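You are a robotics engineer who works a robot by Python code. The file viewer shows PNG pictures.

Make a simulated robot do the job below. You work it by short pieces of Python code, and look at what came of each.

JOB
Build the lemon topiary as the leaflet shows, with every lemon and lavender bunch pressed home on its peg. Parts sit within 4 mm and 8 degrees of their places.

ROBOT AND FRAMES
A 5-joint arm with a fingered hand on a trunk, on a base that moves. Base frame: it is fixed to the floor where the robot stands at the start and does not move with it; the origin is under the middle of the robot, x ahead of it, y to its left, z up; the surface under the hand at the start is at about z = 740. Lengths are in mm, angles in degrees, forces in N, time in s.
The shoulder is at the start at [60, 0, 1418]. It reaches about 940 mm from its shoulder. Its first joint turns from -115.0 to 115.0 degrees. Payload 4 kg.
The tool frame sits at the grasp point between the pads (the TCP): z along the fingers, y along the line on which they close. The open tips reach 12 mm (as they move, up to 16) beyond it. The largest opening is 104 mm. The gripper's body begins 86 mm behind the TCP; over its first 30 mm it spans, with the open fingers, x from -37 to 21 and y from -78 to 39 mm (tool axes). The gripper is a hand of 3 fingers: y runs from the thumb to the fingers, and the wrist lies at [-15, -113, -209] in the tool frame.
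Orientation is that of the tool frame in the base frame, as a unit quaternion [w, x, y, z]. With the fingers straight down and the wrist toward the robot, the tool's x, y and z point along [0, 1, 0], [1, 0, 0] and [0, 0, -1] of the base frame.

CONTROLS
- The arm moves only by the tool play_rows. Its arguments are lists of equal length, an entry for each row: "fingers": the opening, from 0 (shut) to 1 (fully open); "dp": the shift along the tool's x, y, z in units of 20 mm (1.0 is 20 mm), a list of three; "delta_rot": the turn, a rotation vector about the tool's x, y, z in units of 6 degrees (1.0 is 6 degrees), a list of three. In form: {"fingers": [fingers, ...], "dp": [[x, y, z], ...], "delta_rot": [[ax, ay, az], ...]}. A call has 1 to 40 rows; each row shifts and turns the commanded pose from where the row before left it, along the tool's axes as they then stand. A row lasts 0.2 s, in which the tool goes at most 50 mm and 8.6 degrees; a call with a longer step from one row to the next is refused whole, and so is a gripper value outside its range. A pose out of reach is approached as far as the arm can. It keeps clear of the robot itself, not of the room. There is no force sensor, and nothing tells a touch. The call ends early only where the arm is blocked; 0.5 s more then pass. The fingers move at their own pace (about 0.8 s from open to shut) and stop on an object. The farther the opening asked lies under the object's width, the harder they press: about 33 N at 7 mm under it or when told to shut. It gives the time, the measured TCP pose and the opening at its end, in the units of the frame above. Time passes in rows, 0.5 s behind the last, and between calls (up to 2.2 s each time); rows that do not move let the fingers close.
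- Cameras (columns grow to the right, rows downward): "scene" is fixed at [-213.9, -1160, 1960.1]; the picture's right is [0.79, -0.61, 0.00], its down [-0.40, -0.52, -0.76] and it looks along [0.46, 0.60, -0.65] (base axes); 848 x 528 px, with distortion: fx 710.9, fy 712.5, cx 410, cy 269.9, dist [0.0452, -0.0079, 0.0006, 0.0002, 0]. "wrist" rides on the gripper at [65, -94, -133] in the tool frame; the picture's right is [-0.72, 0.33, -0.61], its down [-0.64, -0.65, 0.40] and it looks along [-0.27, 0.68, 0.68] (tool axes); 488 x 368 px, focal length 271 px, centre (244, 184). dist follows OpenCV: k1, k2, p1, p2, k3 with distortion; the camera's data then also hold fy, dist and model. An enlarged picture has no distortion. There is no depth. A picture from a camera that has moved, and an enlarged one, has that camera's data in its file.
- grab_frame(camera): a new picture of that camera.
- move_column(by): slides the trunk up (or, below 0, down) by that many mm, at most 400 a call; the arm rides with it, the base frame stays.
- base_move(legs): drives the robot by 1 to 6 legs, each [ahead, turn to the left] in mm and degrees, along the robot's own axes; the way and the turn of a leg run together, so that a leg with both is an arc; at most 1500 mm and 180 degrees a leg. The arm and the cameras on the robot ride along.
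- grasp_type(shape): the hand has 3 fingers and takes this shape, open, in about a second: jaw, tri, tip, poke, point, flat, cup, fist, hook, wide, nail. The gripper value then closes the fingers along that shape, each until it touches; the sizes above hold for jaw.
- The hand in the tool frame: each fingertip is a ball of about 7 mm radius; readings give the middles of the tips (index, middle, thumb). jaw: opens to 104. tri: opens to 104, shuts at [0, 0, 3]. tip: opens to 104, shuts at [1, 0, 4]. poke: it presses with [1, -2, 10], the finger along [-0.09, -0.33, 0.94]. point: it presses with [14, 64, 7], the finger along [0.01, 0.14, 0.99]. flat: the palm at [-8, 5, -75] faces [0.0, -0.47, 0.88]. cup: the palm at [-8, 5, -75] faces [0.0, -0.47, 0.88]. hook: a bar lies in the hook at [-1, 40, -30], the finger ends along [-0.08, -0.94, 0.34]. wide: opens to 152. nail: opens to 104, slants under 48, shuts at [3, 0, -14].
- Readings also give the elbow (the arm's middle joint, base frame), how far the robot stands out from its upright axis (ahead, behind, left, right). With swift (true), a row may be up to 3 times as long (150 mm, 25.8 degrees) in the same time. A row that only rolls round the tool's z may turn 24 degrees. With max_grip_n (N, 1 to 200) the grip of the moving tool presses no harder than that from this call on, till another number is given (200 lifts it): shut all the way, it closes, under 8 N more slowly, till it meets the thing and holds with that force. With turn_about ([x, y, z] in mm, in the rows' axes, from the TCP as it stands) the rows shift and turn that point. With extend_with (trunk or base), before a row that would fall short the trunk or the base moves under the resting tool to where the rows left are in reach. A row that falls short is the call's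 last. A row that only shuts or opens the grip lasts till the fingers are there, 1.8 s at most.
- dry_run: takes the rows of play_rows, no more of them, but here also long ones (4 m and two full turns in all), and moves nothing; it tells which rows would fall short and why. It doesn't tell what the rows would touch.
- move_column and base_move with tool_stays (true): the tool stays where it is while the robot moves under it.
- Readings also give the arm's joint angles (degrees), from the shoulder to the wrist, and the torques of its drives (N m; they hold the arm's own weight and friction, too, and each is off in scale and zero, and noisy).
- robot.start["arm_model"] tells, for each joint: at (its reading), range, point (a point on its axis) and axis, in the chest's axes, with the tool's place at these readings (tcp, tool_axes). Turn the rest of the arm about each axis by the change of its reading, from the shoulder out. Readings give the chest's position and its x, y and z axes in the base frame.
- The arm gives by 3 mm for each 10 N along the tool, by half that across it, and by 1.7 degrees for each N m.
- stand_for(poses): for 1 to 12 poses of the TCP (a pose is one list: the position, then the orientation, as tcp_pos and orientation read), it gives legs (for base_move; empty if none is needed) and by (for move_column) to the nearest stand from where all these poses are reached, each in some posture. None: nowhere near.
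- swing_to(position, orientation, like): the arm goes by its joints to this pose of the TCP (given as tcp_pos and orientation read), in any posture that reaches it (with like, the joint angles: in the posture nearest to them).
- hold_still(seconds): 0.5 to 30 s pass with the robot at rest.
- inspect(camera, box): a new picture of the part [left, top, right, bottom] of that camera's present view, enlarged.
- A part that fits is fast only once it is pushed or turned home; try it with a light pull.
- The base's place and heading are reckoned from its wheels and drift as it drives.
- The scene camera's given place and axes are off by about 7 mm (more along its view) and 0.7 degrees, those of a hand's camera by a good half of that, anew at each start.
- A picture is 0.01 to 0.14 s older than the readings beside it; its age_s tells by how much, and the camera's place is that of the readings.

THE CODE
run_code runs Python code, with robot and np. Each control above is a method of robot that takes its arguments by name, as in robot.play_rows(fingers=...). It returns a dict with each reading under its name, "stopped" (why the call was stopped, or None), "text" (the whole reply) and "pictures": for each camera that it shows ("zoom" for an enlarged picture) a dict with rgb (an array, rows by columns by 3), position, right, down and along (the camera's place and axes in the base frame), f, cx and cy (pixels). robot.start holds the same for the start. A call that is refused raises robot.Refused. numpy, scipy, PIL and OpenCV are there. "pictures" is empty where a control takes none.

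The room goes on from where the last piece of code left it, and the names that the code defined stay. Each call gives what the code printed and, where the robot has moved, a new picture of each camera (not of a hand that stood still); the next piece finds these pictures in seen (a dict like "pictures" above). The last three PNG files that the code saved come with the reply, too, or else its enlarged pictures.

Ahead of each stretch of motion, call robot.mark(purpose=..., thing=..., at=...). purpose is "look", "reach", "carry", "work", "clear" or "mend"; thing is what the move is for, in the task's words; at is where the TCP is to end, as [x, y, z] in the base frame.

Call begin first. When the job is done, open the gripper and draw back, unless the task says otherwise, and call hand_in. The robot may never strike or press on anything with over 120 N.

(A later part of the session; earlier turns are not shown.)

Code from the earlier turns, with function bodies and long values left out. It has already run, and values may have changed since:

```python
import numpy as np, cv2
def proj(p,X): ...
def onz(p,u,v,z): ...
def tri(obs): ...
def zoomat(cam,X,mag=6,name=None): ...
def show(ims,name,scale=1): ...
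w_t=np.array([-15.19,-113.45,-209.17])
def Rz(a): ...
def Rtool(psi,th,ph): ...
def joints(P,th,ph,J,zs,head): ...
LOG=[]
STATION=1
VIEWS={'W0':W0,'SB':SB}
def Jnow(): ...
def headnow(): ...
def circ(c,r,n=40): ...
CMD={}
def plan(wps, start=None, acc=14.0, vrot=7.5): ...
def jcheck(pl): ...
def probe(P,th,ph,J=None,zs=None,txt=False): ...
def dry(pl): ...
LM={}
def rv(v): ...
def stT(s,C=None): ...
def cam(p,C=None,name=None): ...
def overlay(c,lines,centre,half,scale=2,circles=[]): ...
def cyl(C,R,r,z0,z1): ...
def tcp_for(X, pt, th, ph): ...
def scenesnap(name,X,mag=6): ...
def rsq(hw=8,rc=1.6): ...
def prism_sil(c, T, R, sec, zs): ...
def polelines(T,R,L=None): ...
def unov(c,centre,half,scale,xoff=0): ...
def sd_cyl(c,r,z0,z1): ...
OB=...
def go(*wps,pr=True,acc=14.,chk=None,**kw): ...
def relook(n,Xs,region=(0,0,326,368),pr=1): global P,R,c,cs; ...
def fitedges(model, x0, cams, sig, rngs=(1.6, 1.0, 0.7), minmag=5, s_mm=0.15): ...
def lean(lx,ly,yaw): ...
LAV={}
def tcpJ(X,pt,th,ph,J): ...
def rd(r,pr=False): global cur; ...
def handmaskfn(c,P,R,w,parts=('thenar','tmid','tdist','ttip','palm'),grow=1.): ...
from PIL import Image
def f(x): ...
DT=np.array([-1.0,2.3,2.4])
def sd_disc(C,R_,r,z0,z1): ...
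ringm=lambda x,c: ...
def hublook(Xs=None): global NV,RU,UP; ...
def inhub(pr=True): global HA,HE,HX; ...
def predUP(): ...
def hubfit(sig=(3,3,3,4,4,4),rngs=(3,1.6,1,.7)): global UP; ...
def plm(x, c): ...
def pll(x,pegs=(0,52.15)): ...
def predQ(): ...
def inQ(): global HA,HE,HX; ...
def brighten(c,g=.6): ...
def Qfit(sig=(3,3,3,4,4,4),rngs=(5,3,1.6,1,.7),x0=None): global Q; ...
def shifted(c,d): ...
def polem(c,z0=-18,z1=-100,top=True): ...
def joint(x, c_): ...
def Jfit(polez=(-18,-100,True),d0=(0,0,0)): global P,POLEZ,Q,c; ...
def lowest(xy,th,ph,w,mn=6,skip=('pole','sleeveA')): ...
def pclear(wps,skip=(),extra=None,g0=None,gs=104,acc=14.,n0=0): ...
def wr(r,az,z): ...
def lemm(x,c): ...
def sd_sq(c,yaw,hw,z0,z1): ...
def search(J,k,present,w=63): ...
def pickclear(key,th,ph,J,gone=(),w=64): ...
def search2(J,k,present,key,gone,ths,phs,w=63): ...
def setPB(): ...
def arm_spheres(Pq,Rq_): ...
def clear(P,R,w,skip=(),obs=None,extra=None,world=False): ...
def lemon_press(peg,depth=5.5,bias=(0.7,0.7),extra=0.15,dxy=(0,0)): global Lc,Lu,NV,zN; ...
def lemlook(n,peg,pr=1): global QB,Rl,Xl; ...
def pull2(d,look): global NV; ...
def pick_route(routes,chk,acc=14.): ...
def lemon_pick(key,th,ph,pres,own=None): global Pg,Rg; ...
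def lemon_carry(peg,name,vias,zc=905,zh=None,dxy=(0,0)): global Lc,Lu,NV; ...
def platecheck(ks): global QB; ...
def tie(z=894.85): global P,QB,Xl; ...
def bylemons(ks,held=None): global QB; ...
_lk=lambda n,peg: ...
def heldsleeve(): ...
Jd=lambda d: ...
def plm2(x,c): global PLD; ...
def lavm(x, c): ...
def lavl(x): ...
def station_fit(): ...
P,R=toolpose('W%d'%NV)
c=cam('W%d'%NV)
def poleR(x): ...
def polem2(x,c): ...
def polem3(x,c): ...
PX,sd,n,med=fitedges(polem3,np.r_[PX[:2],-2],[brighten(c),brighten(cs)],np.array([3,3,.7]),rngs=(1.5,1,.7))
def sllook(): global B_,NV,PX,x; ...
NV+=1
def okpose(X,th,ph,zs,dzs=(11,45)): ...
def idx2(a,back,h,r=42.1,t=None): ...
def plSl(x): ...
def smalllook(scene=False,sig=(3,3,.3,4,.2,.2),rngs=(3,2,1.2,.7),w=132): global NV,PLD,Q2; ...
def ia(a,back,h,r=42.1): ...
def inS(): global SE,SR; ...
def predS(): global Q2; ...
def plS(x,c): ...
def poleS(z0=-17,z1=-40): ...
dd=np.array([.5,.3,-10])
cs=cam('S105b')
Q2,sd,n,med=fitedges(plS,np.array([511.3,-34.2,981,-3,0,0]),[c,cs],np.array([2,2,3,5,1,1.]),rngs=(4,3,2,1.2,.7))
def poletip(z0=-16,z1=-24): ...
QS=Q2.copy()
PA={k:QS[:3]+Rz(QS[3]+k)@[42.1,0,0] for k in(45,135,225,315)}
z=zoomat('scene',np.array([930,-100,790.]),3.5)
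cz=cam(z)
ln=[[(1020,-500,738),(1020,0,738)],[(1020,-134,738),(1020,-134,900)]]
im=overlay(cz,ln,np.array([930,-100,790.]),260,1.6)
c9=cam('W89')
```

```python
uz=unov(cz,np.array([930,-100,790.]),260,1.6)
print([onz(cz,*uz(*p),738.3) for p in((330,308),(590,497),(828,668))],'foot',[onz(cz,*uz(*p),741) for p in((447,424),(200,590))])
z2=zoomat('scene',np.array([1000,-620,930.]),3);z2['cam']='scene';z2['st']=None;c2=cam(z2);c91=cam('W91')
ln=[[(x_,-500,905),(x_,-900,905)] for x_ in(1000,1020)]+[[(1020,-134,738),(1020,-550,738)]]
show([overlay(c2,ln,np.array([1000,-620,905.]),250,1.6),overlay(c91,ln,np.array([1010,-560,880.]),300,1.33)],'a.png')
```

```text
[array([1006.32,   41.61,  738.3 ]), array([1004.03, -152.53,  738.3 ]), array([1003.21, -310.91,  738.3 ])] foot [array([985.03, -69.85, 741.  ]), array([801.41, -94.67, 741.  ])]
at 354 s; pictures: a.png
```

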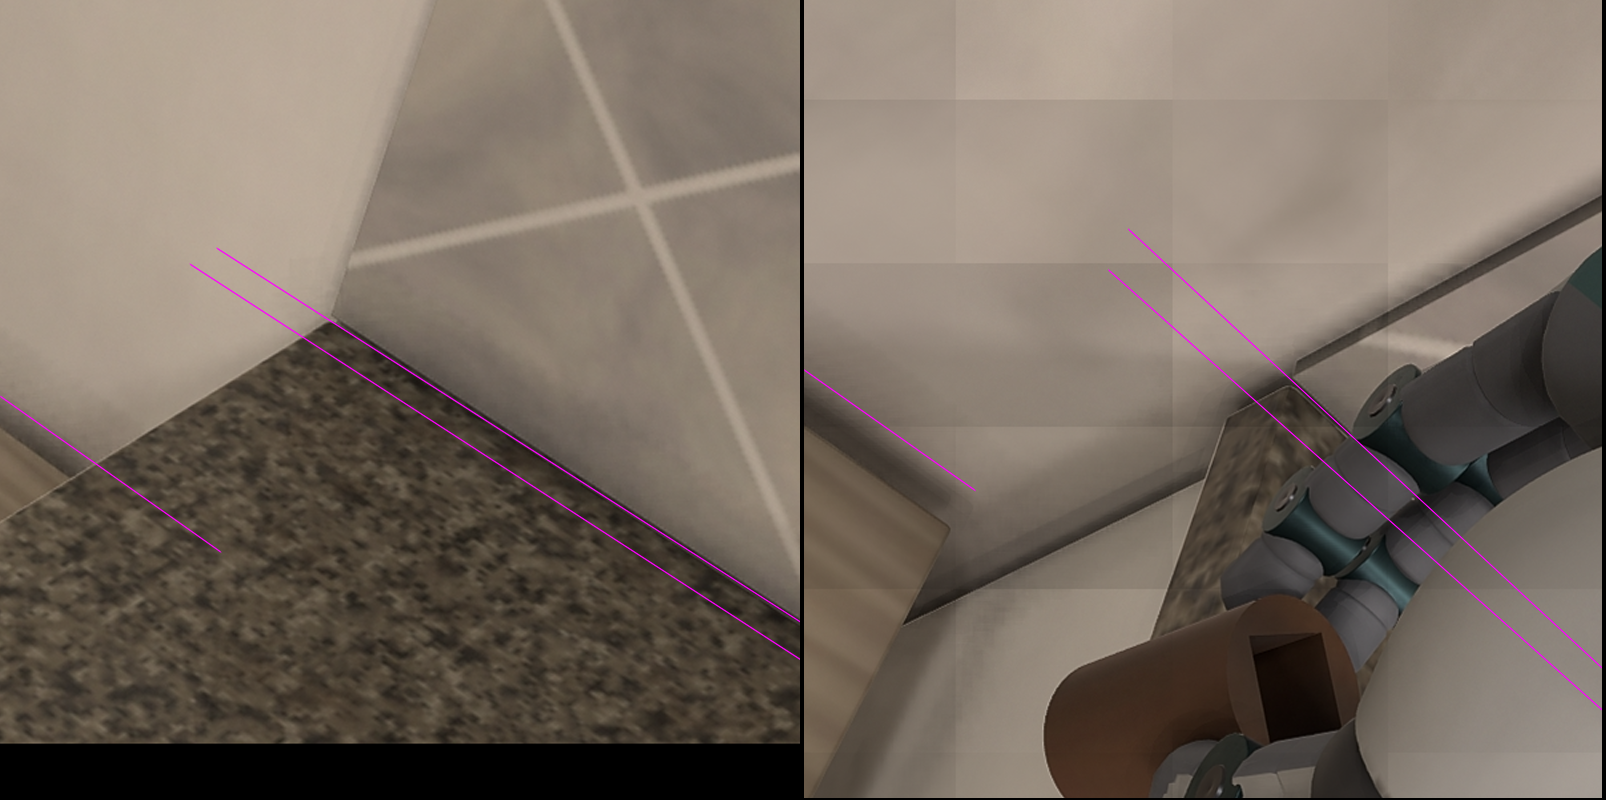

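```python
OB['wall']=lambda p:1027-p[:,0]
_a=LM['lBR']['X'];_u=LM['lBL']['X']-_a;_v=LM['lTR']['X']-_a;_lu,_lv=np.linalg.norm(_u),np.linalg.norm(_v);_M=np.c_[_u/_lu,_v/_lv,np.cross(_u/_lu,_v/_lv)]
def sd_leaf(p):
    q=(p-_a)@_M-[_lu/2,_lv/2,0];d=np.abs(q)-[_lu/2+3,_lv/2+3,5];return np.linalg.norm(np.maximum(d,0),axis=1)+np.minimum(d.max(1),0)
OB['leaflet']=sd_leaf;OB['leaffoot']=sd_sq([867,123],7.4,93,730,742) if 0 else (lambda p:np.maximum(np.maximum(p[:,2]-742,-((p[:,:2]-[801,-94.7])@[-.134,.991])),801-p[:,0]))
OB['table']=lambda p:p[:,2]-738.2
vI=np.array([6,14.,4]);vM=np.array([-11,14.,4]);vT=np.array([0,-16.5,3])
def lavpt(th,ph,hmin=8.8):
    # base bottom centre in the (true) tool frame, so that the lowest tip is hmin over it
    up=Rtool(0,th,ph).T@[0,0,1];m=((vI+vM)/2+vT)/2;hs=np.array([(v-m)@up for v in(vI,vM,vT)]);h0=max(hmin-min(hs[0],hs[1]),hmin+1.5-hs[2])
    return m-up*h0,hs+h0,up
def lavsearch(lv,k,present,ths,phs,zs=1105):
    J=Jnow();out=[]
    obs={n:OB[n] for n in('pole','polepeg')};obs.update({'A%d'%j:sd_cyl(PA[j][:2],12.5,981,1052) for j in present})
    for th in ths:
        for ph in phs:
            pt,hs,up=lavpt(th,ph)
            if hs.max()>18: continue
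            Pq,Rq_=tcpJ(PA[k],pt,th,ph,J);cl=min(clear(Pq+[0,0,dz],Rq_,33,obs=obs,world=True)[0] for dz in(0,15,35,60))
            jq=joints(Pq,th,ph,J,zs,headnow());rad=np.linalg.norm((Pq+Rq_@w_t)[:2]-J)
            Pk,Rk=tcpJ(LAV[lv],pt,th,ph,J);ck=min(clear(Pk+[0,0,dz],Rk,38,skip=[lv,'table'],world=True)[0] for dz in(0,30,60,90))
            D=joints(Pk,th,ph,J,zs,headnow())[5]
            if D<689 and jq[2]<145.5 and rad>255: out.append((min(cl[0],ck[0]),cl,ck,th,ph,hs.round(1).tolist(),round(D),round(rad)))
    return sorted(out,reverse=True)
for lv,k,pres_ in(('lv1',45,()),('lv1',315,()),('lv2',45,()),('lv2',315,(45,)),('lv3',135,(45,315)),('lv3',225,(45,315))):
    print(lv,k);[print('   ',q) for q in lavsearch(lv,k,pres_,range(38,70,3),range(-50,55,5))[:3]]
```

```text
lv1 45
    (0.3, (1.0, 'polepeg', 'tdist'), (0.3, 'leaflet', 'wrist'), 53, -45, [8.8, 16.0, 16.5], 687, 317)
    (-0.6, (-0.6, 'polepeg', 'tdist'), (3.0, 'leaflet', 'wrist'), 53, -40, [8.8, 15.4, 15.5], 688, 318)
    (-1.0, (-1.0, 'polepeg', 'tmid'), (-0.4, 'leaflet', 'cam'), 41, 20, [16.1, 11.7, 10.3], 651, 271)
lv1 315
    (6.6, (23.1, 'pole', 'itip'), (6.6, 'wall', 'mmid'), 50, -30, [8.8, 14.3, 12.2], 680, 274)
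    (6.5, (24.9, 'pole', 'itip'), (6.5, 'wall', 'mmid'), 47, -25, [9.2, 14.1, 10.3], 672, 264)
    (6.4, (21.3, 'pole', 'itip'), (6.4, 'leaflet', 'palm'), 50, -35, [8.8, 15.1, 13.2], 680, 274)
lv2 45
    (9.7, (9.7, 'polepeg', 'tdist'), (49.0, 'tray', 'wrist'), 50, 45, [16.5, 8.8, 17.7], 592, 289)
    (9.3, (9.3, 'polepeg', 'tdist'), (49.0, 'tray', 'wrist'), 53, 40, [15.4, 8.8, 17.4], 603, 302)
    (9.1, (9.1, 'polepeg', 'tdist'), (49.0, 'tray', 'wrist'), 62, 25, [12.2, 8.8, 17.8], 638, 343)
lv2 315
    (21.9, (21.9, 'A45', 'iprox'), (49.0, 'tray', 'wrist'), 68, 0, [8.8, 8.8, 17.7], 668, 343)
    (21.8, (21.8, 'pole', 'ttip'), (49.0, 'tray', 'wrist'), 53, 5, [9.7, 8.8, 10.4], 615, 283)
    (21.8, (21.8, 'pole', 'ttip'), (49.0, 'tray', 'wrist'), 50, 5, [11.2, 10.2, 10.3], 606, 272)
lv3 135
    (24.4, (24.4, 'pole', 'ttip'), (49.0, 'tray', 'wrist'), 62, -25, [8.8, 12.2, 16.8], 517, 310)
    (24.4, (24.4, 'A45', 'mtip'), (50.6, 'tray', 'wrist'), 50, -25, [8.8, 13.4, 11.3], 479, 264)
    (24.4, (24.4, 'A45', 'mtip'), (49.0, 'tray', 'wrist'), 59, -25, [8.8, 12.5, 15.4], 507, 298)
lv3 225
    (-3.5, (-3.5, 'pole', 'mdist'), (49.0, 'tray', 'wrist'), 59, -40, [8.8, 14.4, 17.8], 504, 257)
    (-5.6, (-5.6, 'pole', 'mdist'), (49.0, 'tray', 'wrist'), 59, -35, [8.8, 13.8, 17.0], 505, 258)
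    (-6.0, (-6.0, 'pole', 'idist'), (49.0, 'tray', 'wrist'), 59, -10, [8.8, 10.3, 13.7], 507, 259)
at 354 s; pictures: none, as the robot has not moved
```

```python
import inspect as _i
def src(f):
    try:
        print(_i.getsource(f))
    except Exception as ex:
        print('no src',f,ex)
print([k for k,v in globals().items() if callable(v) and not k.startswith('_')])
print(rd.keys() if isinstance(rd,dict) else rd)
print(list(OB.keys()))
print(LAV,PA,QS,PX)
```

```text
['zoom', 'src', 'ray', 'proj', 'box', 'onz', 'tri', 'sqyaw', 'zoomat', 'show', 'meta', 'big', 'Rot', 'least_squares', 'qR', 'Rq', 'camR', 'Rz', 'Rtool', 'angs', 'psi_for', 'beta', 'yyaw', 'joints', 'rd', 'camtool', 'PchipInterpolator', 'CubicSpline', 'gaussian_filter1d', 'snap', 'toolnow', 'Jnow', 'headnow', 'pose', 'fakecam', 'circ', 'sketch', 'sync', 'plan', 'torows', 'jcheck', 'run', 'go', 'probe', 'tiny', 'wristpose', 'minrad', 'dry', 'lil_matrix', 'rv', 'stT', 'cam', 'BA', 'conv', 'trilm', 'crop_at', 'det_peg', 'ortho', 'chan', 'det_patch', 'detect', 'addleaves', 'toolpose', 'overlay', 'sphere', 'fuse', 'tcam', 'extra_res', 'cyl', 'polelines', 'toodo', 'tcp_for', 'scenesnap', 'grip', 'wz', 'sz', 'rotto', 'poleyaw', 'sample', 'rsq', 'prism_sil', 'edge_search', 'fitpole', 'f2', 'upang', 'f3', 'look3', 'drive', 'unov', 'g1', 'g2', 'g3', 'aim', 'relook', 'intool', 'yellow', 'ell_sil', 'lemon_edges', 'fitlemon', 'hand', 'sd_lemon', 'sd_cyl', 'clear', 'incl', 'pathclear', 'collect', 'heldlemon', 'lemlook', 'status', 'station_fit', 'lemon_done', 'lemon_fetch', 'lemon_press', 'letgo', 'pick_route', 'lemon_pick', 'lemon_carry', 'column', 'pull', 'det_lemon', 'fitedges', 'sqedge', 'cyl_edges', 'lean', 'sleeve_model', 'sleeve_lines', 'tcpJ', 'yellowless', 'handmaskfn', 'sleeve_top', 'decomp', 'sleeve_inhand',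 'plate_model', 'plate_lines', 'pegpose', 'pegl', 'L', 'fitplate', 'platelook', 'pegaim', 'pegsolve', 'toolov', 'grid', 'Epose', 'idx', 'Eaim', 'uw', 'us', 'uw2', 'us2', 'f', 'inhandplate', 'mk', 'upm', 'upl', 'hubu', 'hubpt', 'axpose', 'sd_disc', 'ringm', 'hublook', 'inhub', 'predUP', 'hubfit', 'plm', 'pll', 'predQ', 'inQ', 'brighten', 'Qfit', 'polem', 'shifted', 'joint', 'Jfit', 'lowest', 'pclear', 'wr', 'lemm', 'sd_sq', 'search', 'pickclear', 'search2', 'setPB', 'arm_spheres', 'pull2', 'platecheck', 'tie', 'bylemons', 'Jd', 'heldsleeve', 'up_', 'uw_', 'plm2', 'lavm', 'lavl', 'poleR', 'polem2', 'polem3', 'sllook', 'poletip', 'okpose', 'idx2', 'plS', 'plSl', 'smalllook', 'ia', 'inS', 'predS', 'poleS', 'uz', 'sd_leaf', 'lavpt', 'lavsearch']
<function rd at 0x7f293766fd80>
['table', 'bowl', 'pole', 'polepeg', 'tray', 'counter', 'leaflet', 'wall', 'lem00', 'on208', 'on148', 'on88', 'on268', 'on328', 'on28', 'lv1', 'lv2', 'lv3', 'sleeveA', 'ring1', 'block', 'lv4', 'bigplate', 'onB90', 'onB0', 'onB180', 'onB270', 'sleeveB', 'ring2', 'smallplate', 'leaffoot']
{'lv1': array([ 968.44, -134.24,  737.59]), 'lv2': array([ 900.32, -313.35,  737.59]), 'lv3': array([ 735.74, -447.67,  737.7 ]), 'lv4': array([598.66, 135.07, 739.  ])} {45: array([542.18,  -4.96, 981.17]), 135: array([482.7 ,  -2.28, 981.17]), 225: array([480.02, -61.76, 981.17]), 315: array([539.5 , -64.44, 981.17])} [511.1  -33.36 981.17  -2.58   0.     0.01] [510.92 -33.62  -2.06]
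at 354 s; pictures: none, as the robot has not moved
```

```python
p=robot.grab_frame(camera='scene')['pictures']['scene']
Image.fromarray(p['rgb']).resize((1272,792)).save('a.png')
import os
print(sorted(os.listdir('.'))[:80])
print(cur)
```

```text
['.link', '.mark', '.new', '.shown', 'a.png', 'b.png', 'c.png', 'leaf.png', 'now.json', 'pics', 'printed.txt', 's.png', 'sb.png', 't.png', 'w.png', 'w0.png', 'z1.png', 'z2.png', 'z3.png']
{'stopped': None, 't': 353.1, 'tcp_pos': [510.4, -27.5, 1024.5], 'orientation': [-0.018, 0.508, 0.861, 0.024], 'grip_width': 107.1, 'shape': 'wide', 'fingertips': [[5.7, 49.7, 5.9], [-9.8, 56.5, 4.9], [-0.5, -58.3, -0.4]], 'joint angles': [-69.4, -8.3, 0.0, 141.9, 0.0, 8.0, 5.2], 'joint torques': [-0.65, -5.62, 0.76, -7.72, 0.09, -0.78, 0.05], 'elbow': [182.9, -260.0, 1447.4], "joints allow a turn about the tool's z of": [0.0, 0.0], 'trunk travel left (down, up)': [-619.0, 371.0], 'robot x, y, heading': [144.9, -220.9, -36.7], 'stands out': [286.0, 286.0, 438.0, 326.0], 'chest position': [143.6, -219.1, 1105.6], 'chest axes': [[0.8045, -0.594, 0.0], [0.594, 0.8045, 0.0], [0.0, 0.0, 1.0]], 'Pm': array([ 508.68,  -29.79, 1023.27]), 'Rm': array([[-0.48,  0.88, -0.01],
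       [ 0.87,  0.48,  0.06],
       [ 0.06,  0.02, -1.  ]])}
at 354 s; pictures: a.png
```

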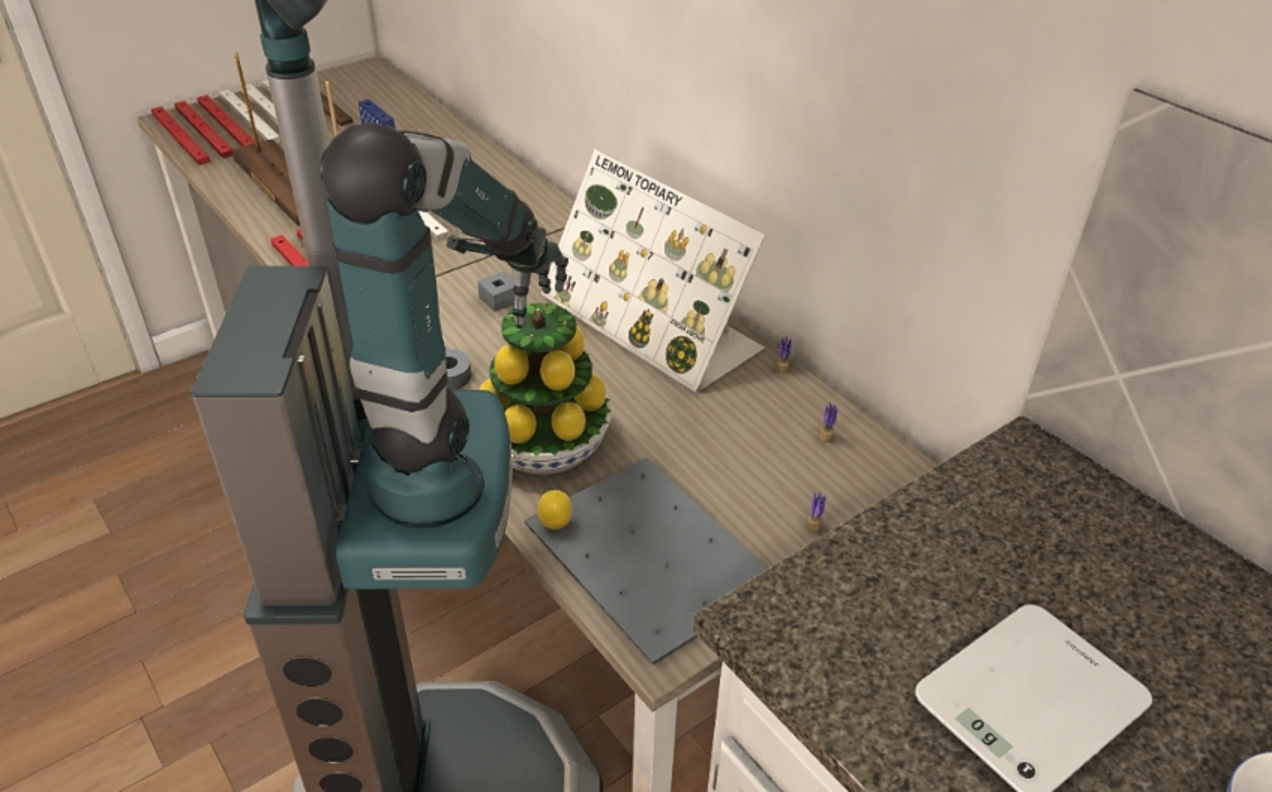

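```python
z=robot.inspect(camera='scene',box=[350,160,500,265])['pictures']['zoom'];Image.fromarray(z['rgb']).save('a.png');print(z['rgb'].shape)
ims=[]
for k in('lv1','lv2','lv3'):
    scenesnap('Sx'+k,LAV[k]+[0,0,35]);cs_=cam('Sx'+k)
    ims.append(overlay(cs_,lavl(np.r_[LAV[k],0,0,11,20]),LAV[k]+[0,0,35],110,2))
show(ims,'b.png')
```

```text
(527, 848, 3)
at 354 s; pictures: a.png, b.png
```

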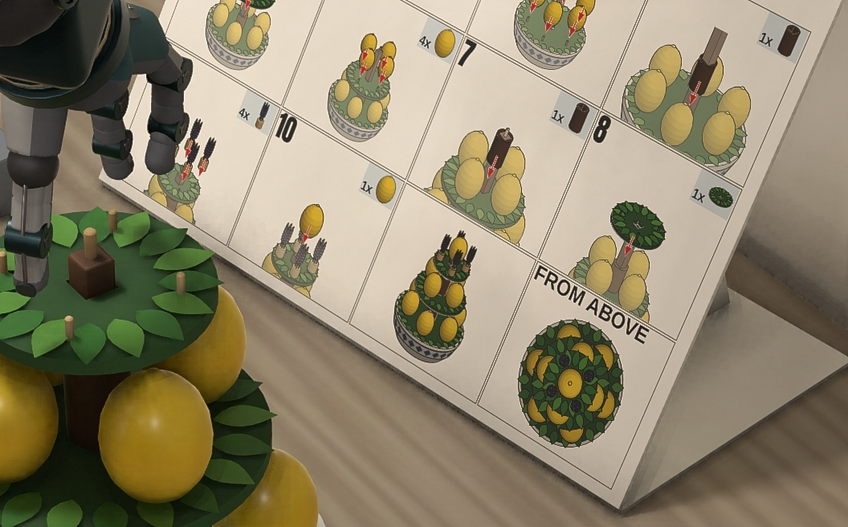

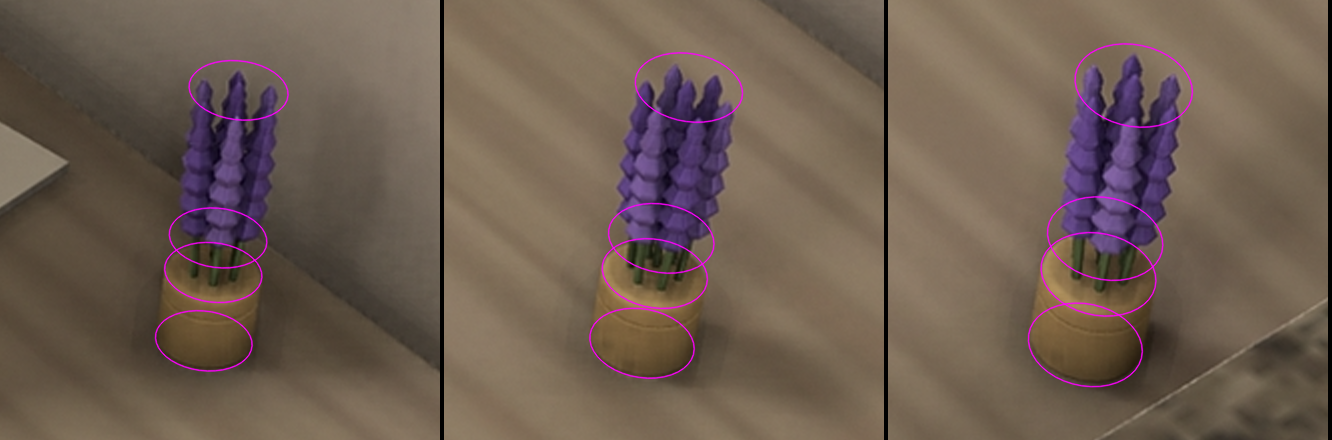

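```python
r=robot.grab_frame(camera='wrist');print({k:v for k,v in r.items() if k not in('pictures','text')})
seen_=set()
for l in LOG:
    key=(l.get('shape'),round(l.get('grip_width',0)/8))
    if key not in seen_ and l.get('shape')!='jaw': seen_.add(key);print(l['t'],l.get('shape'),l['grip_width'],l['fingertips'])
X4=np.array([690,190,750.])
ims=[]
for n in ['W75','W76','W92','W93','W95','W97','W103','W105','S75c','S90l4']:
    if n in VIEWS:
        c_=cam(n);uv=proj(c_,X4);d=(X4-c_['position'])@c_['along'];print(n,uv,round(d),c_['rgb'].shape,round(c_['f']/d,2),c_['position'])
        h=60*c_['f']/d;ims.append(overlay(brighten(c_),[],X4,h,150/h))
show(ims[:5],'a.png');show(ims[5:],'b.png')
```

```text
{'stopped': None, 'taken': ''}
164.3 wide 146.4 [[5.8, 79.4, -12.2], [-10.9, 77.9, -10.2], [-1.4, -82.4, -12.3]]
165.9 wide 151.5 [[6.1, 81.3, -13.5], [-10.3, 83.0, -14.7], [-0.8, -84.0, -15.0]]
168.4 wide 123.5 [[6.6, 68.1, -3.4], [-11.0, 69.2, -2.3], [0.0, -69.2, -3.8]]
170.0 wide 115.5 [[5.9, 59.2, 1.0], [-11.5, 63.4, 1.1], [1.0, -58.1, 1.5]]
173.5 wide 97.7 [[5.8, 51.6, 4.6], [-10.5, 61.0, 2.5], [-0.2, -58.4, 1.5]]
180.5 wide 126.3 [[6.6, 71.0, -3.8], [-11.0, 69.8, -3.1], [0.0, -69.6, -3.6]]
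185.7 wide 91.0 [[6.7, 38.1, 5.1], [-10.9, 60.6, 3.3], [0.2, -57.4, 1.9]]
197.7 tip 99.1 [[0.5, 59.1, 1.9], [-9.1, -2.4, -45.7], [0.0, -59.9, 2.1]]
200.4 tip 43.6 [[0.5, 28.3, 3.7], [-9.0, -4.3, -47.3], [-0.1, -29.7, 3.0]]
204.0 tip 28.4 [[0.0, 21.8, 4.2], [-9.6, -2.7, -54.0], [0.3, -21.5, 3.1]]
204.9 tip 27.6 [[0.0, 21.8, 4.2], [-8.5, -3.5, -57.2], [0.3, -21.5, 3.1]]
210.3 tip 16.8 [[-0.9, 14.3, 4.1], [-9.3, -3.9, -46.9], [-0.6, -16.0, 3.2]]
353.1 wide 107.1 [[5.7, 49.7, 5.9], [-9.8, 56.5, 4.9], [-0.5, -58.3, -0.4]]
W75 [591.38 132.59] 371 (1104, 1464, 3) 2.19 [288.37  67.13 796.27]
W76 [225.87 287.24] 352 (1104, 1200, 3) 2.31 [ 434.89  105.5  1085.98]
W92 [507.18 436.21] 564 (1104, 1464, 3) 1.44 [ 375.85  -48.94 1189.62]
W93 [527.44 428.16] 554 (1104, 1464, 3) 1.47 [ 373.69  -48.53 1170.41]
W95 [602.48 375.7 ] 499 (1104, 1464, 3) 1.63 [ 375.85  -46.01 1086.28]
W97 [708.78 723.94] 577 (1104, 1464, 3) 1.41 [ 301.71   23.7  1162.66]
W103 [463.59 447.72] 545 (1104, 1464, 3) 1.49 [ 390.62  -31.14 1192.83]
W105 [482.56 423.06] 524 (1104, 1464, 3) 1.55 [ 391.07  -30.5  1160.98]
S75c [483.25 252.29] 2017 (527, 848, 3) 2.11 [ -198.26 -1163.38  1966.64]
S90l4 [462.05 303.74] 2017 (527, 848, 3) 2.12 [ -198.26 -1163.38  1966.64]
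at 354 s; pictures: a.png, b.png
```

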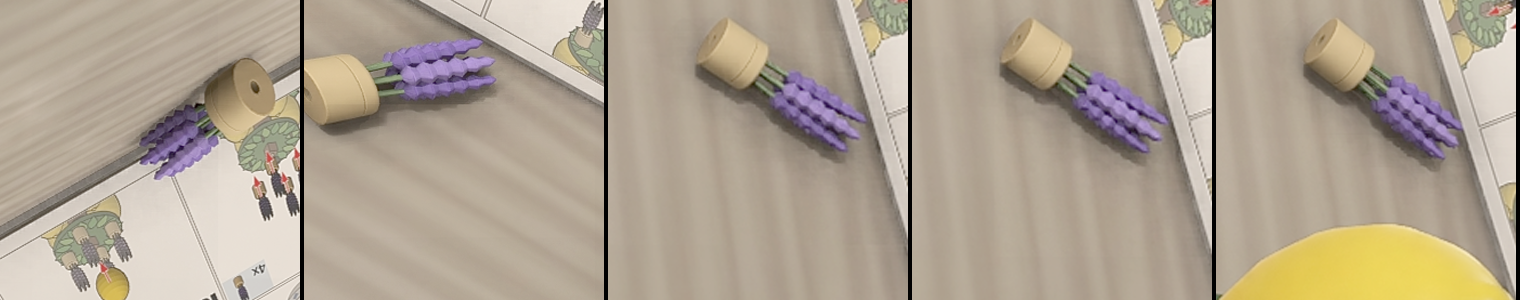

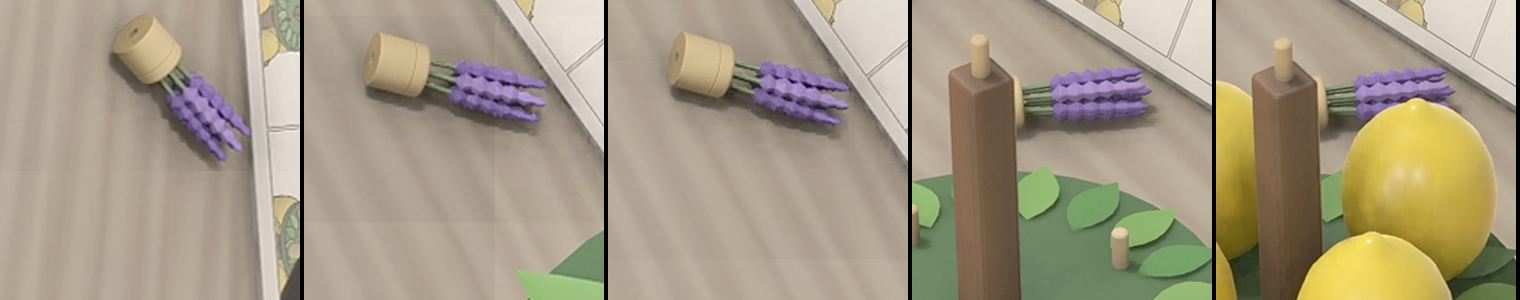

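```python
def uvof(n,a,b,k):
    c_=cam(n);d=(X4-c_['position'])@c_['along'];h=60*c_['f']/d
    return (c_,)+tuple(unov(c_,X4,h,150/h,304*k)(a,b))
hole=tri([uvof('W75',256,87,0),uvof('W76',308,94,1),uvof('W92',715,37,2),uvof('W95',1323,36,4),uvof('W97',134,34,0),uvof('W105',677,58,2)]);print(hole)
tipc=tri([uvof('W75',150,160,0),uvof('W76',492,61,1),uvof('W92',856,136,2),uvof('W95',1453,143,4),uvof('W97',237,148,0),uvof('W105',845,106,2)]);print(tipc)
u4=tipc[0]-hole[0];print(u4,np.linalg.norm(u4),np.degrees(np.arctan2(u4[1],u4[0])))
def Rax(az,el): return Rz(az)@rv([0,90-el,0])
def lavm2(x,c):
    # x: bottom centre, azimuth, elevation, r, h
    Ra=Rax(x[3],x[4]);return lavedges(x[:3],Ra,x[5],x[6],c)
def lavedges(B,Ra,r,h,c,ends=True):
    cl=Ra.T@(c['position']-B);a0=np.arctan2(cl[1],cl[0]);da=np.arccos(r/np.hypot(*cl[:2]));A=[];T=[]
    for a in(a0+da,a0-da):
        zs=np.linspace(.12,.88,8)*h;A.append(np.c_[0*zs+r*np.cos(a),0*zs+r*np.sin(a),zs]);T.append(np.tile([0,0,1.],(8,1)))
    if ends:
        for z,front in((0,cl[2]>0),(h,cl[2]<h)):
            a=a0+(0 if front else np.pi)+np.linspace(-1.2,1.2,10)
            if z==h: a=a[[0,1,2,7,8,9]]
            A.append(np.c_[(r-.3)*np.cos(a),(r-.3)*np.sin(a),0*a+z]);T.append(np.c_[-np.sin(a),np.cos(a),0*a])
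    return B+np.vstack(A)@Ra.T,np.vstack(T)@Ra.T
def lavlines(B,Ra,r=11,h=20): return cyl(B,Ra,r,0,h)+cyl(B,Ra,9,32,71)+[B+circ([0,0,0],2.2)@Ra.T]
x0=np.r_[hole[0],np.degrees(np.arctan2(u4[1],u4[0])),0,11,20]
L4,sd,n,med=fitedges(lavm2,x0,[cam(n) for n in('W75','W76','W92','W95','W97','W105')],np.array([2,2,2,4,4,1,2.]),rngs=(2.5,1.5,1.));print(L4,sd,n,med)
ims=[]
for n in('W75','W76','W92','W97','W105'):
    c_=cam(n);d=(X4-c_['position'])@c_['along'];h=48*c_['f']/d;ims.append(overlay(brighten(c_),lavlines(L4[:3],Rax(L4[3],L4[4]),L4[5],L4[6]),L4[:3]+Rax(L4[3],L4[4])[:,2]*33,h,150/h))
show(ims,'a.png')
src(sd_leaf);print(OB['leaffoot'],OB['leaflet'])
```

```text
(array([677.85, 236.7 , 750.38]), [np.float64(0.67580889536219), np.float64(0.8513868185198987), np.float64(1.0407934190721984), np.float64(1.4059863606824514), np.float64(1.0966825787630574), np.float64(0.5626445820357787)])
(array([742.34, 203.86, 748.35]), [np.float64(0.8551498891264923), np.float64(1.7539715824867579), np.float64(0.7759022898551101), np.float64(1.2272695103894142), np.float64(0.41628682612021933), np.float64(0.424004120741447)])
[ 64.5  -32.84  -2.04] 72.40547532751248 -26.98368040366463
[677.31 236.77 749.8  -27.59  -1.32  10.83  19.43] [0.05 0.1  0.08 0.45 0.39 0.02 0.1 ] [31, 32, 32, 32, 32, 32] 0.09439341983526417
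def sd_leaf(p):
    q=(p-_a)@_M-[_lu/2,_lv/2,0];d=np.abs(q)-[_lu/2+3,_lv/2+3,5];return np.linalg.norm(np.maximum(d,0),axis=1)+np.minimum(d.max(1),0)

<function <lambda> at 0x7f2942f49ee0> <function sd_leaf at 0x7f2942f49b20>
at 354 s; pictures: a.png
```

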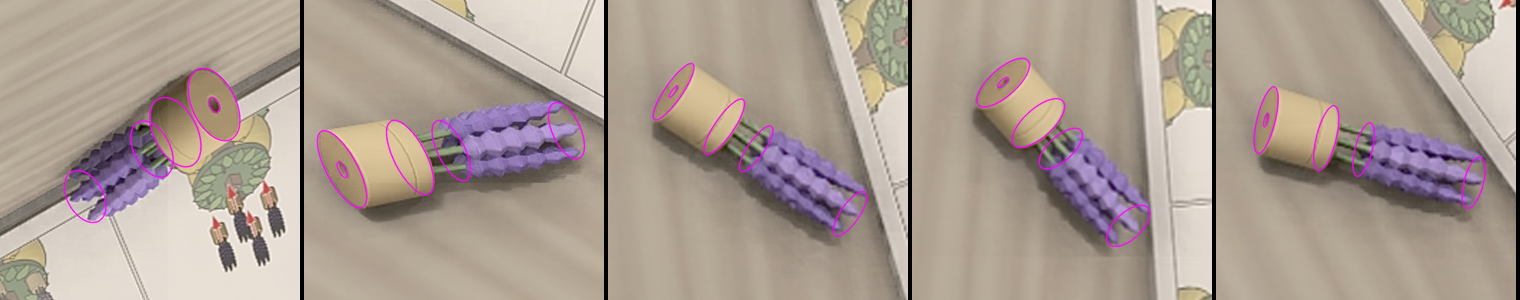

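```python
B4=L4[:3].copy();u4=Rax(L4[3],L4[4])[:,2]
def sd_seg(a,b,r):
    a=np.array(a,float);b=np.array(b,float)
    def f(p):
        t=np.clip((p-a)@(b-a)/((b-a)@(b-a)),0,1);return np.linalg.norm(p-a-t[:,None]*(b-a),axis=1)-r
    return f
OB['lv4']=sd_seg(B4+4*u4,B4+64*u4,12)
ths=range(41,68,3);phs=range(-50,51,5)
for lv,k,pres in(('lv1',315,[]),('lv1',45,[]),('lv2',45,[315]),('lv2',315,[45]),('lv2',315,[]),('lv2',45,[]),('lv1',45,[315]),('lv1',315,[45])):
    o=lavsearch(lv,k,pres,ths,phs);print(lv,k,pres)
    for l in o[:3]: print('   ',l)
```

```text
lv1 315 []
    (6.6, (23.1, 'pole', 'itip'), (6.6, 'wall', 'mmid'), 50, -30, [8.8, 14.3, 12.2], 680, 274)
    (6.5, (24.9, 'pole', 'itip'), (6.5, 'wall', 'mmid'), 47, -25, [9.2, 14.1, 10.3], 672, 264)
    (6.4, (21.3, 'pole', 'itip'), (6.4, 'leaflet', 'palm'), 50, -35, [8.8, 15.1, 13.2], 680, 274)
lv1 45 []
    (0.3, (1.0, 'polepeg', 'tdist'), (0.3, 'leaflet', 'wrist'), 53, -45, [8.8, 16.0, 16.5], 687, 317)
    (-0.6, (-0.6, 'polepeg', 'tdist'), (3.0, 'leaflet', 'wrist'), 53, -40, [8.8, 15.4, 15.5], 688, 318)
    (-1.0, (-1.0, 'polepeg', 'tmid'), (-0.4, 'leaflet', 'cam'), 41, 20, [16.1, 11.7, 10.3], 651, 271)
lv2 45 [315]
    (9.1, (9.1, 'polepeg', 'tdist'), (49.0, 'tray', 'wrist'), 62, 25, [12.2, 8.8, 17.8], 638, 343)
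    (9.0, (9.0, 'polepeg', 'tdist'), (49.0, 'tray', 'wrist'), 56, 35, [14.3, 8.8, 17.3], 614, 316)
    (8.9, (8.9, 'polepeg', 'tdist'), (49.0, 'tray', 'wrist'), 59, 30, [13.2, 8.8, 17.5], 625, 329)
lv2 315 [45]
    (21.8, (21.8, 'pole', 'ttip'), (49.0, 'tray', 'wrist'), 53, 5, [9.7, 8.8, 10.4], 615, 283)
    (21.8, (21.8, 'pole', 'ttip'), (49.0, 'tray', 'wrist'), 50, 5, [11.2, 10.2, 10.3], 606, 272)
    (21.7, (21.7, 'pole', 'ttip'), (49.0, 'tray', 'wrist'), 59, 5, [9.6, 8.8, 13.5], 634, 305)
lv2 315 []
    (27.9, (27.9, 'pole', 'ttip'), (49.0, 'tray', 'wrist'), 56, -15, [8.8, 11.3, 12.7], 627, 297)
    (27.9, (27.9, 'pole', 'ttip'), (49.0, 'tray', 'wrist'), 53, -15, [8.8, 11.4, 11.2], 617, 286)
    (27.9, (27.9, 'pole', 'ttip'), (49.0, 'tray', 'wrist'), 50, -15, [9.4, 12.2, 10.3], 608, 275)
lv2 45 []
    (9.7, (9.7, 'polepeg', 'tdist'), (49.0, 'tray', 'wrist'), 50, 45, [16.5, 8.8, 17.7], 592, 289)
    (9.3, (9.3, 'polepeg', 'tdist'), (49.0, 'tray', 'wrist'), 53, 40, [15.4, 8.8, 17.4], 603, 302)
    (9.1, (9.1, 'polepeg', 'tdist'), (49.0, 'tray', 'wrist'), 62, 25, [12.2, 8.8, 17.8], 638, 343)
lv1 45 [315]
    (0.3, (1.0, 'polepeg', 'tdist'), (0.3, 'leaflet', 'wrist'), 53, -45, [8.8, 16.0, 16.5], 687, 317)
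    (-0.6, (-0.6, 'polepeg', 'tdist'), (3.0, 'leaflet', 'wrist'), 53, -40, [8.8, 15.4, 15.5], 688, 318)
    (-1.0, (-1.0, 'polepeg', 'tmid'), (-0.4, 'leaflet', 'cam'), 41, 20, [16.1, 11.7, 10.3], 651, 271)
lv1 315 [45]
    (0.6, (0.6, 'A45', 'iprox'), (3.2, 'wall', 'mmid'), 47, -15, [10.9, 13.9, 10.3], 672, 264)
    (0.3, (0.3, 'A45', 'iprox'), (1.0, 'wall', 'mmid'), 50, -15, [9.4, 12.2, 10.3], 681, 275)
    (-0.1, (6.1, 'A45', 'iprox'), (-0.1, 'wall', 'mmid'), 50, -10, [10.0, 11.9, 10.3], 681, 274)
at 354 s; pictures: none, as the robot has not moved
```

```python
def placeclear(k,present,th,ph,J,w=33,pt=None):
    obs={n:OB[n] for n in('pole','polepeg')};obs.update({'A%d'%j:sd_cyl(PA[j][:2],12.5,981,1054) for j in present})
    if pt is None: pt=lavpt(th,ph)[0]
    Pq,Rq_=tcpJ(PA[k],pt,th,ph,J);return min(clear(Pq+[0,0,dz],Rq_,w,obs=obs,world=True)[0] for dz in(0,15,35,60)),Pq,Rq_
def pickcl(lv,th,ph,J,w=38,zs=1105):
    pt=lavpt(th,ph)[0];Pk,Rk=tcpJ(LAV[lv],pt,th,ph,J);ck=min(clear(Pk+[0,0,dz],Rk,w,skip=[lv,'table'],world=True)[0] for dz in(0,30,60,90))
    return ck,round(joints(Pk,th,ph,J,zs,headnow())[5])
Jb=np.array([6,-10.]);Jn=Jnow();print(Jn,stT(STATION))
for th in(41,44,47,50):
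    for ph in(-45,-35,-25,-15,15,25,35,45):
        pt,hs,up=lavpt(th,ph)
        print(th,ph,hs.round(1),'lv1',pickcl('lv1',th,ph,Jn),'lv3',pickcl('lv3',th,ph,Jn)[0],'| back',placeclear(225,[315,45],th,ph,Jb)[0] if ph>0 else placeclear(135,[225,45],th,ph,Jb)[0])
```

```text
[ 191.87 -254.74] (array([[ 1.,  0.,  0.],
       [-0.,  1., -0.],
       [-0.,  0.,  1.]]), array([ 0.74, -0.97,  0.  ]))
41 -45 [ 8.8 17.9 11.9] lv1 ((-2.7, 'leaflet', 'palm'), 654) lv3 (53.8, 'tray', 'wrist') | back (15.8, 'A45', 'mdist')
41 -35 [ 9.8 17.2 10.3] lv1 ((3.9, 'leaflet', 'palm'), 655) lv3 (53.8, 'tray', 'wrist') | back (10.3, 'A45', 'mdist')
41 -25 [12.1 17.5 10.3] lv1 ((11.2, 'wall', 'mmid'), 655) lv3 (53.8, 'tray', 'wrist') | back (5.2, 'A45', 'mmid')
41 -15 [13.9 17.2 10.3] lv1 ((8.1, 'wall', 'mmid'), 655) lv3 (53.8, 'tray', 'wrist') | back (-2.1, 'A45', 'mmid')
41 15 [16.2 12.9 10.3] lv1 ((1.1, 'leaflet', 'cam'), 652) lv3 (50.4, 'counter', 'palm') | back (0.6, 'A315', 'imid')
41 25 [15.9 10.5 10.3] lv1 ((-1.8, 'leaflet', 'cam'), 650) lv3 (42.8, 'counter', 'palm') | back (8.7, 'A315', 'imid')
41 35 [16.2  8.8 11.4] lv1 ((-3.4, 'leaflet', 'cam'), 648) lv3 (36.7, 'counter', 'mmid') | back (13.8, 'A315', 'idist')
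41 45 [17.9  8.8 14.6] lv1 ((-0.4, 'leaflet', 'cam'), 644) lv3 (32.2, 'counter', 'mmid') | back (19.2, 'A315', 'itip')
44 -45 [ 8.8 17.4 13.1] lv1 ((-2.4, 'leaflet', 'palm'), 661) lv3 (53.8, 'tray', 'wrist') | back (15.2, 'A45', 'mdist')
44 -35 [ 8.8 15.8 10.6] lv1 ((4.7, 'leaflet', 'palm'), 663) lv3 (53.8, 'tray', 'wrist') | back (9.5, 'A45', 'mdist')
44 -25 [10.7 15.8 10.3] lv1 ((8.8, 'wall', 'mmid'), 663) lv3 (53.8, 'tray', 'wrist') | back (3.7, 'A45', 'mmid')
44 -15 [12.4 15.5 10.3] lv1 ((5.6, 'wall', 'mmid'), 663) lv3 (53.8, 'tray', 'wrist') | back (-4.4, 'A45', 'mmid')
44 15 [14.6 11.5 10.3] lv1 ((-2.6, 'leaflet', 'cam'), 659) lv3 (48.7, 'counter', 'palm') | back (-1.3, 'A315', 'imid')
44 25 [14.3  9.1 10.3] lv1 ((-6.0, 'leaflet', 'cam'), 657) lv3 (41.1, 'counter', 'palm') | back (7.6, 'A315', 'imid')
44 35 [15.8  8.8 12.6] lv1 ((-7.3, 'leaflet', 'cam'), 654) lv3 (35.5, 'counter', 'palm') | back (13.2, 'A315', 'idist')
44 45 [17.4  8.8 15.6] lv1 ((-3.6, 'leaflet', 'cam'), 650) lv3 (31.6, 'counter', 'mmid') | back (18.9, 'A315', 'idist')
47 -45 [ 8.8 17.  14.2] lv1 ((-1.5, 'leaflet', 'palm'), 669) lv3 (52.2, 'tray', 'wrist') | back (14.7, 'A45', 'mdist')
47 -35 [ 8.8 15.5 11.9] lv1 ((5.8, 'leaflet', 'palm'), 671) lv3 (52.2, 'tray', 'wrist') | back (8.9, 'A45', 'mdist')
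47 -25 [ 9.2 14.1 10.3] lv1 ((6.5, 'wall', 'mmid'), 672) lv3 (52.2, 'tray', 'wrist') | back (2.4, 'A45', 'mmid')
47 -15 [10.9 13.9 10.3] lv1 ((3.2, 'wall', 'mmid'), 672) lv3 (52.2, 'tray', 'wrist') | back (-6.4, 'A45', 'mmid')
47 15 [13.  10.  10.3] lv1 ((-6.7, 'leaflet', 'cam'), 668) lv3 (47.0, 'counter', 'palm') | back (-3.0, 'A315', 'imid')
47 25 [13.7  8.8 11.3] lv1 ((-10.1, 'leaflet', 'cam'), 665) lv3 (39.5, 'counter', 'palm') | back (6.4, 'A315', 'imid')
47 35 [15.5  8.8 13.8] lv1 ((-11.4, 'leaflet', 'cam'), 661) lv3 (33.9, 'counter', 'palm') | back (12.6, 'A315', 'idist')
47 45 [17.   8.8 16.7] lv1 ((-6.3, 'leaflet', 'cam'), 657) lv3 (30.4, 'counter', 'palm') | back (18.5, 'A315', 'idist')
50 -45 [ 8.8 16.5 15.4] lv1 ((-0.1, 'leaflet', 'palm'), 678) lv3 (50.6, 'tray', 'wrist') | back (14.3, 'A45', 'mdist')
50 -35 [ 8.8 15.1 13.2] lv1 ((6.4, 'leaflet', 'palm'), 680) lv3 (50.6, 'tray', 'wrist') | back (8.3, 'A45', 'mdist')
50 -25 [ 8.8 13.4 11.3] lv1 ((4.4, 'wall', 'mmid'), 681) lv3 (50.6, 'tray', 'wrist') | back (1.2, 'A45', 'mmid')
50 -15 [ 9.4 12.2 10.3] lv1 ((1.0, 'wall', 'mmid'), 681) lv3 (50.6, 'tray', 'wrist') | back (-8.3, 'A45', 'mmid')
50 15 [11.6  8.8 10.6] lv1 ((-11.1, 'leaflet', 'cam'), 676) lv3 (45.3, 'counter', 'palm') | back (-4.5, 'A315', 'imid')
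50 25 [13.4  8.8 12.6] lv1 ((-14.5, 'leaflet', 'cam'), 673) lv3 (37.8, 'counter', 'palm') | back (5.4, 'A315', 'imid')
50 35 [15.1  8.8 15. ] lv1 ((-15.1, 'leaflet', 'cam'), 669) lv3 (32.3, 'counter', 'palm') | back (12.1, 'A315', 'idist')
50 45 [16.5  8.8 17.7] lv1 ((-7.4, 'leaflet', 'cam'), 665) lv3 (28.9, 'counter', 'palm') | back (18.1, 'A315', 'idist')
at 354 s; pictures: none, as the robot has not moved
```

```python
print(_a,_M,_lu,_lv)
for th,ph in((44,-28),(45,-28),(46,-28),(47,-28),(48,-28)):
    pt,hs,up=lavpt(th,ph);Pk,Rk=tcp_for(LAV['lv1'],pt+DT,th,ph);Pp,Rp_=tcp_for(PA[315],pt+DT,th,ph)
    print(th,ph,pt,hs.round(1),pickcl('lv1',th,ph,Jn),probe(Pk,th,ph),[probe(Pp+[0,0,dz],th,ph) for dz in(-8,0,30,80)],joints(Pp-[0,0,8],th,ph,Jn,1105.6,headnow()).round(1),joints(Pk,th,ph,Jn,1105.6,headnow()).round(1))
```

```text
[796.85 -94.18 743.03] [[-0.13  0.49  0.86]
 [ 0.99  0.06  0.11]
 [ 0.    0.87 -0.49]] 420.7744267554704 299.93818904176015
44 -28 [ 2.67 -2.29 14.38] [10.1 15.8 10.3] ((10.0, 'leaflet', 'palm'), 663) True [False, False, True, True] [-66.5  -3.9 148.3 -10.4 -28.  262.5] [-46.   78.5  50.2   5.3 -28.  660.5]
45 -28 [ 2.52 -2.08 14.18] [ 9.6 15.2 10.3] ((9.3, 'wall', 'mmid'), 666) False [False, True, True, True] [-66.5  -3.7 147.6  -8.9 -28.  266.4] [-46.   79.   48.7   7.3 -28.  663.3]
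46 -28 [ 2.37 -1.88 13.98] [ 9.1 14.7 10.3] ((8.5, 'wall', 'mmid'), 669) False [True, True, True, True] [-66.5  -3.6 146.9  -7.4 -28.  270.4] [-46.   79.5  47.2   9.3 -28.  666.2]
47 -28 [ 2.26 -1.7  13.89] [ 8.8 14.2 10.4] ((7.8, 'wall', 'mmid'), 672) False [True, True, True, True] [-66.5  -3.4 146.2  -5.8 -28.  274.4] [-46.   80.1  45.6  11.4 -28.  669.1]
48 -28 [ 2.26 -1.52 14.11] [ 8.8 14.1 10.9] ((7.1, 'wall', 'mmid'), 675) False [True, True, True, True] [-66.5  -3.2 145.5  -4.2 -28.  278.6] [-46.   80.7  43.9  13.5 -28.  671.9]
at 354 s; pictures: scene, wrist
```

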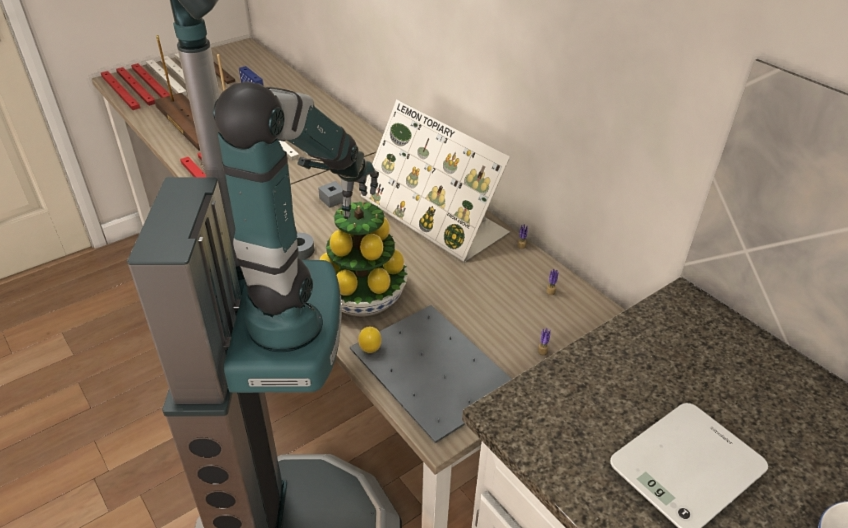

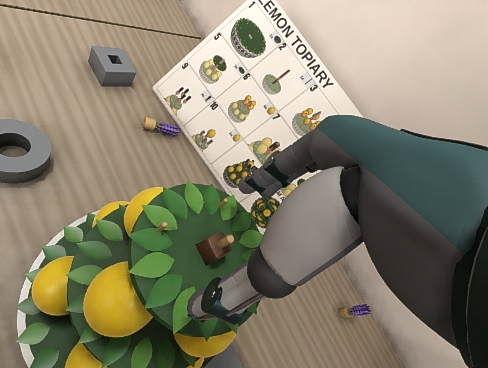

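```python
for th,ph in((45,-28),(47,-28)):
    pt,hs,up=lavpt(th,ph);Pk,Rk=tcp_for(LAV['lv1'],pt+DT,th,ph);print(probe(Pk,th,ph,txt=True)[:700])
    wps=[dict(d=[0,0,22],b=15),dict(P=[640,-130,1040],b=90,g=.37),dict(P=Pk+[-25,-5,130],th=th,ph=ph,b=60),dict(P=Pk+[0,0,40],b=20),dict(P=Pk)]
    pl=plan(wps);print(len(pl),dry(pl),jcheck(pl))
```

```text
would fall short: row 1 (row 1: the arm can't take that pose from this posture; short by 394.0 mm and 15.0 degrees; another posture of the arm reaches the last pose; with extend_with the robot looks for a place from which the rows are in reach)
fingertips at the last pose, as now bent (base frame): [[1002.0, -100.0, 750.0], [1016.0, -110.0, 758.0], [920.0, -156.0, 748.0]]
18 every row is in reach (True, array([-69., -10.,  49.,   4., -28., 300.]), array([-46.,  79., 142.,  12.,   5., 663.]))
would fall short: row 1 (row 1: the arm can't take that pose from this posture; short by 418.0 mm and 17.0 degrees; another posture of the arm reaches the last pose; with extend_with the robot looks for a place from which the rows are in reach)
fingertips at the last pose, as now bent (base frame): [[1002.0, -100.0, 748.0], [1016.0, -110.0, 755.0], [920.0, -156.0, 750.0]]
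18 every row is in reach (True, array([-69., -10.,  46.,   6., -28., 300.]), array([-46.,  80., 142.,  12.,   5., 669.]))
at 354 s; pictures: scene, wrist
```

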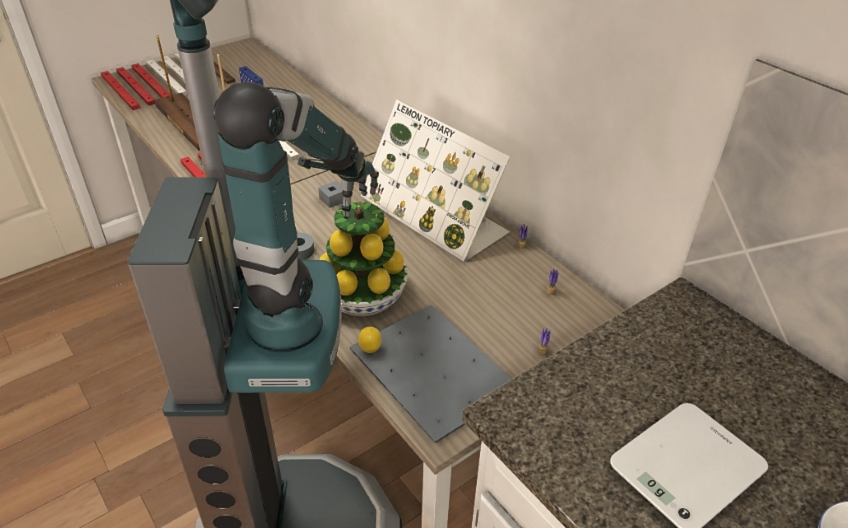

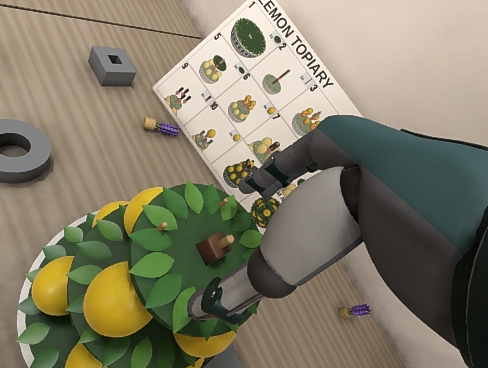

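```python
th,ph=48,-29
pt,hs,up=lavpt(th,ph);Pk,Rk=tcp_for(LAV['lv1'],pt+DT,th,ph);print(Pk,hs)
wps=[dict(d=[4,-4,22],b=15),dict(P=[650,-170,1030],b=90,g=.4),dict(P=Pk+[-30,-22,150],th=th,ph=ph,b=70),dict(P=Pk+[-6,-3,85],v=25)]
print(pclear(wps,g0=1.0));print(pclear(wps+[dict(P=Pk+[0,0,60],b=10),dict(P=Pk)],g0=1.0,skip=['table']))
```

```text
[ 965.03 -127.06  753.74] [ 8.8  14.31 11.08]
[(11.6, 'leaflet', 'palm', 143, 145), (13.0, 'wall', 'mmid', 144, 145), (17.8, 'lv1', 'itip', 144, 145), (29.6, 'polepeg', 'ttip', 9, 145), (32.7, 'smallplate', 'ttip', 0, 145)]
[(7.1, 'wall', 'mmid', 154, 168), (7.2, 'lv1', 'ttip', 154, 168), (10.8, 'leaflet', 'cam', 167, 168), (20.9, 'leaffoot', 'imid', 166, 168), (29.6, 'polepeg', 'ttip', 9, 168)]
at 354 s; pictures: none, as the robot has not moved
```

```python
robot.mark(purpose='reach',thing='lavender bunch',at=Pk.tolist())
rd(robot.grasp_type(shape='jaw'));GRIP=1.0;print(cur['fingertips'])
go(*wps)
def lavfit(B0,u0,cams,sig=(3,3,1,1,1),rngs=(3,2,1.2,.7)):
    def m(x,c): return lavedges(x[:3],lean(x[3],x[4],0),10.85,19.6,c)
    x,sd,n,med=fitedges(m,np.r_[B0,np.degrees(u0[:2])],cams,np.array(sig,float),rngs=rngs);return x,sd,n,round(med,2)
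def lavshow(x,extra=[],half=60):
    ims=[]
    for c_ in(c,cs):
        C_=x[:3]+[0,0,20];d=(C_-c_['position'])@c_['along'];h=half*c_['f']/d
        ims.append(overlay(brighten(c_,.75),lavlines(x[:3],lean(x[3],x[4],0),10.85,19.6)+extra,C_,h,330/h))
    show(ims,'a.png')
NV+=1;relook(NV,LAV['lv1']+[0,0,40],region=(0,0,488,368));c['mask']=handmaskfn(c,P+R@DT,R,42)
x,sd,n,med=lavfit(LAV['lv1'],np.array([0,0,1.]),[brighten(c),brighten(cs)],sig=(3,3,1,.1,.1));print(x,sd,n,med);lavshow(x)
```

```text
[[6.8, 53.9, 3.9], [-10.8, 59.1, 3.5], [0.4, -59.0, 2.2]]
t 358.4 rows 18 P [ 956.88 -129.07  838.02] err [-2.15  0.99 -0.73] ang [  9.56  48.01 -29.04] aerr [ 0.06  0.01 -0.04] grip 40.9 tq [-1.17, -25.54, -8.31, -0.79, 0.1] 
W106 0 marks; view None hand-cmd [-1.09  1.42 -0.23]
[ 967.3  -135.22  738.42   -0.     -0.01] [0.08 0.05 0.1  0.1  0.1 ] [31, 32] 0.09
at 358 s; pictures: scene, wrist, t.png, a.png
```

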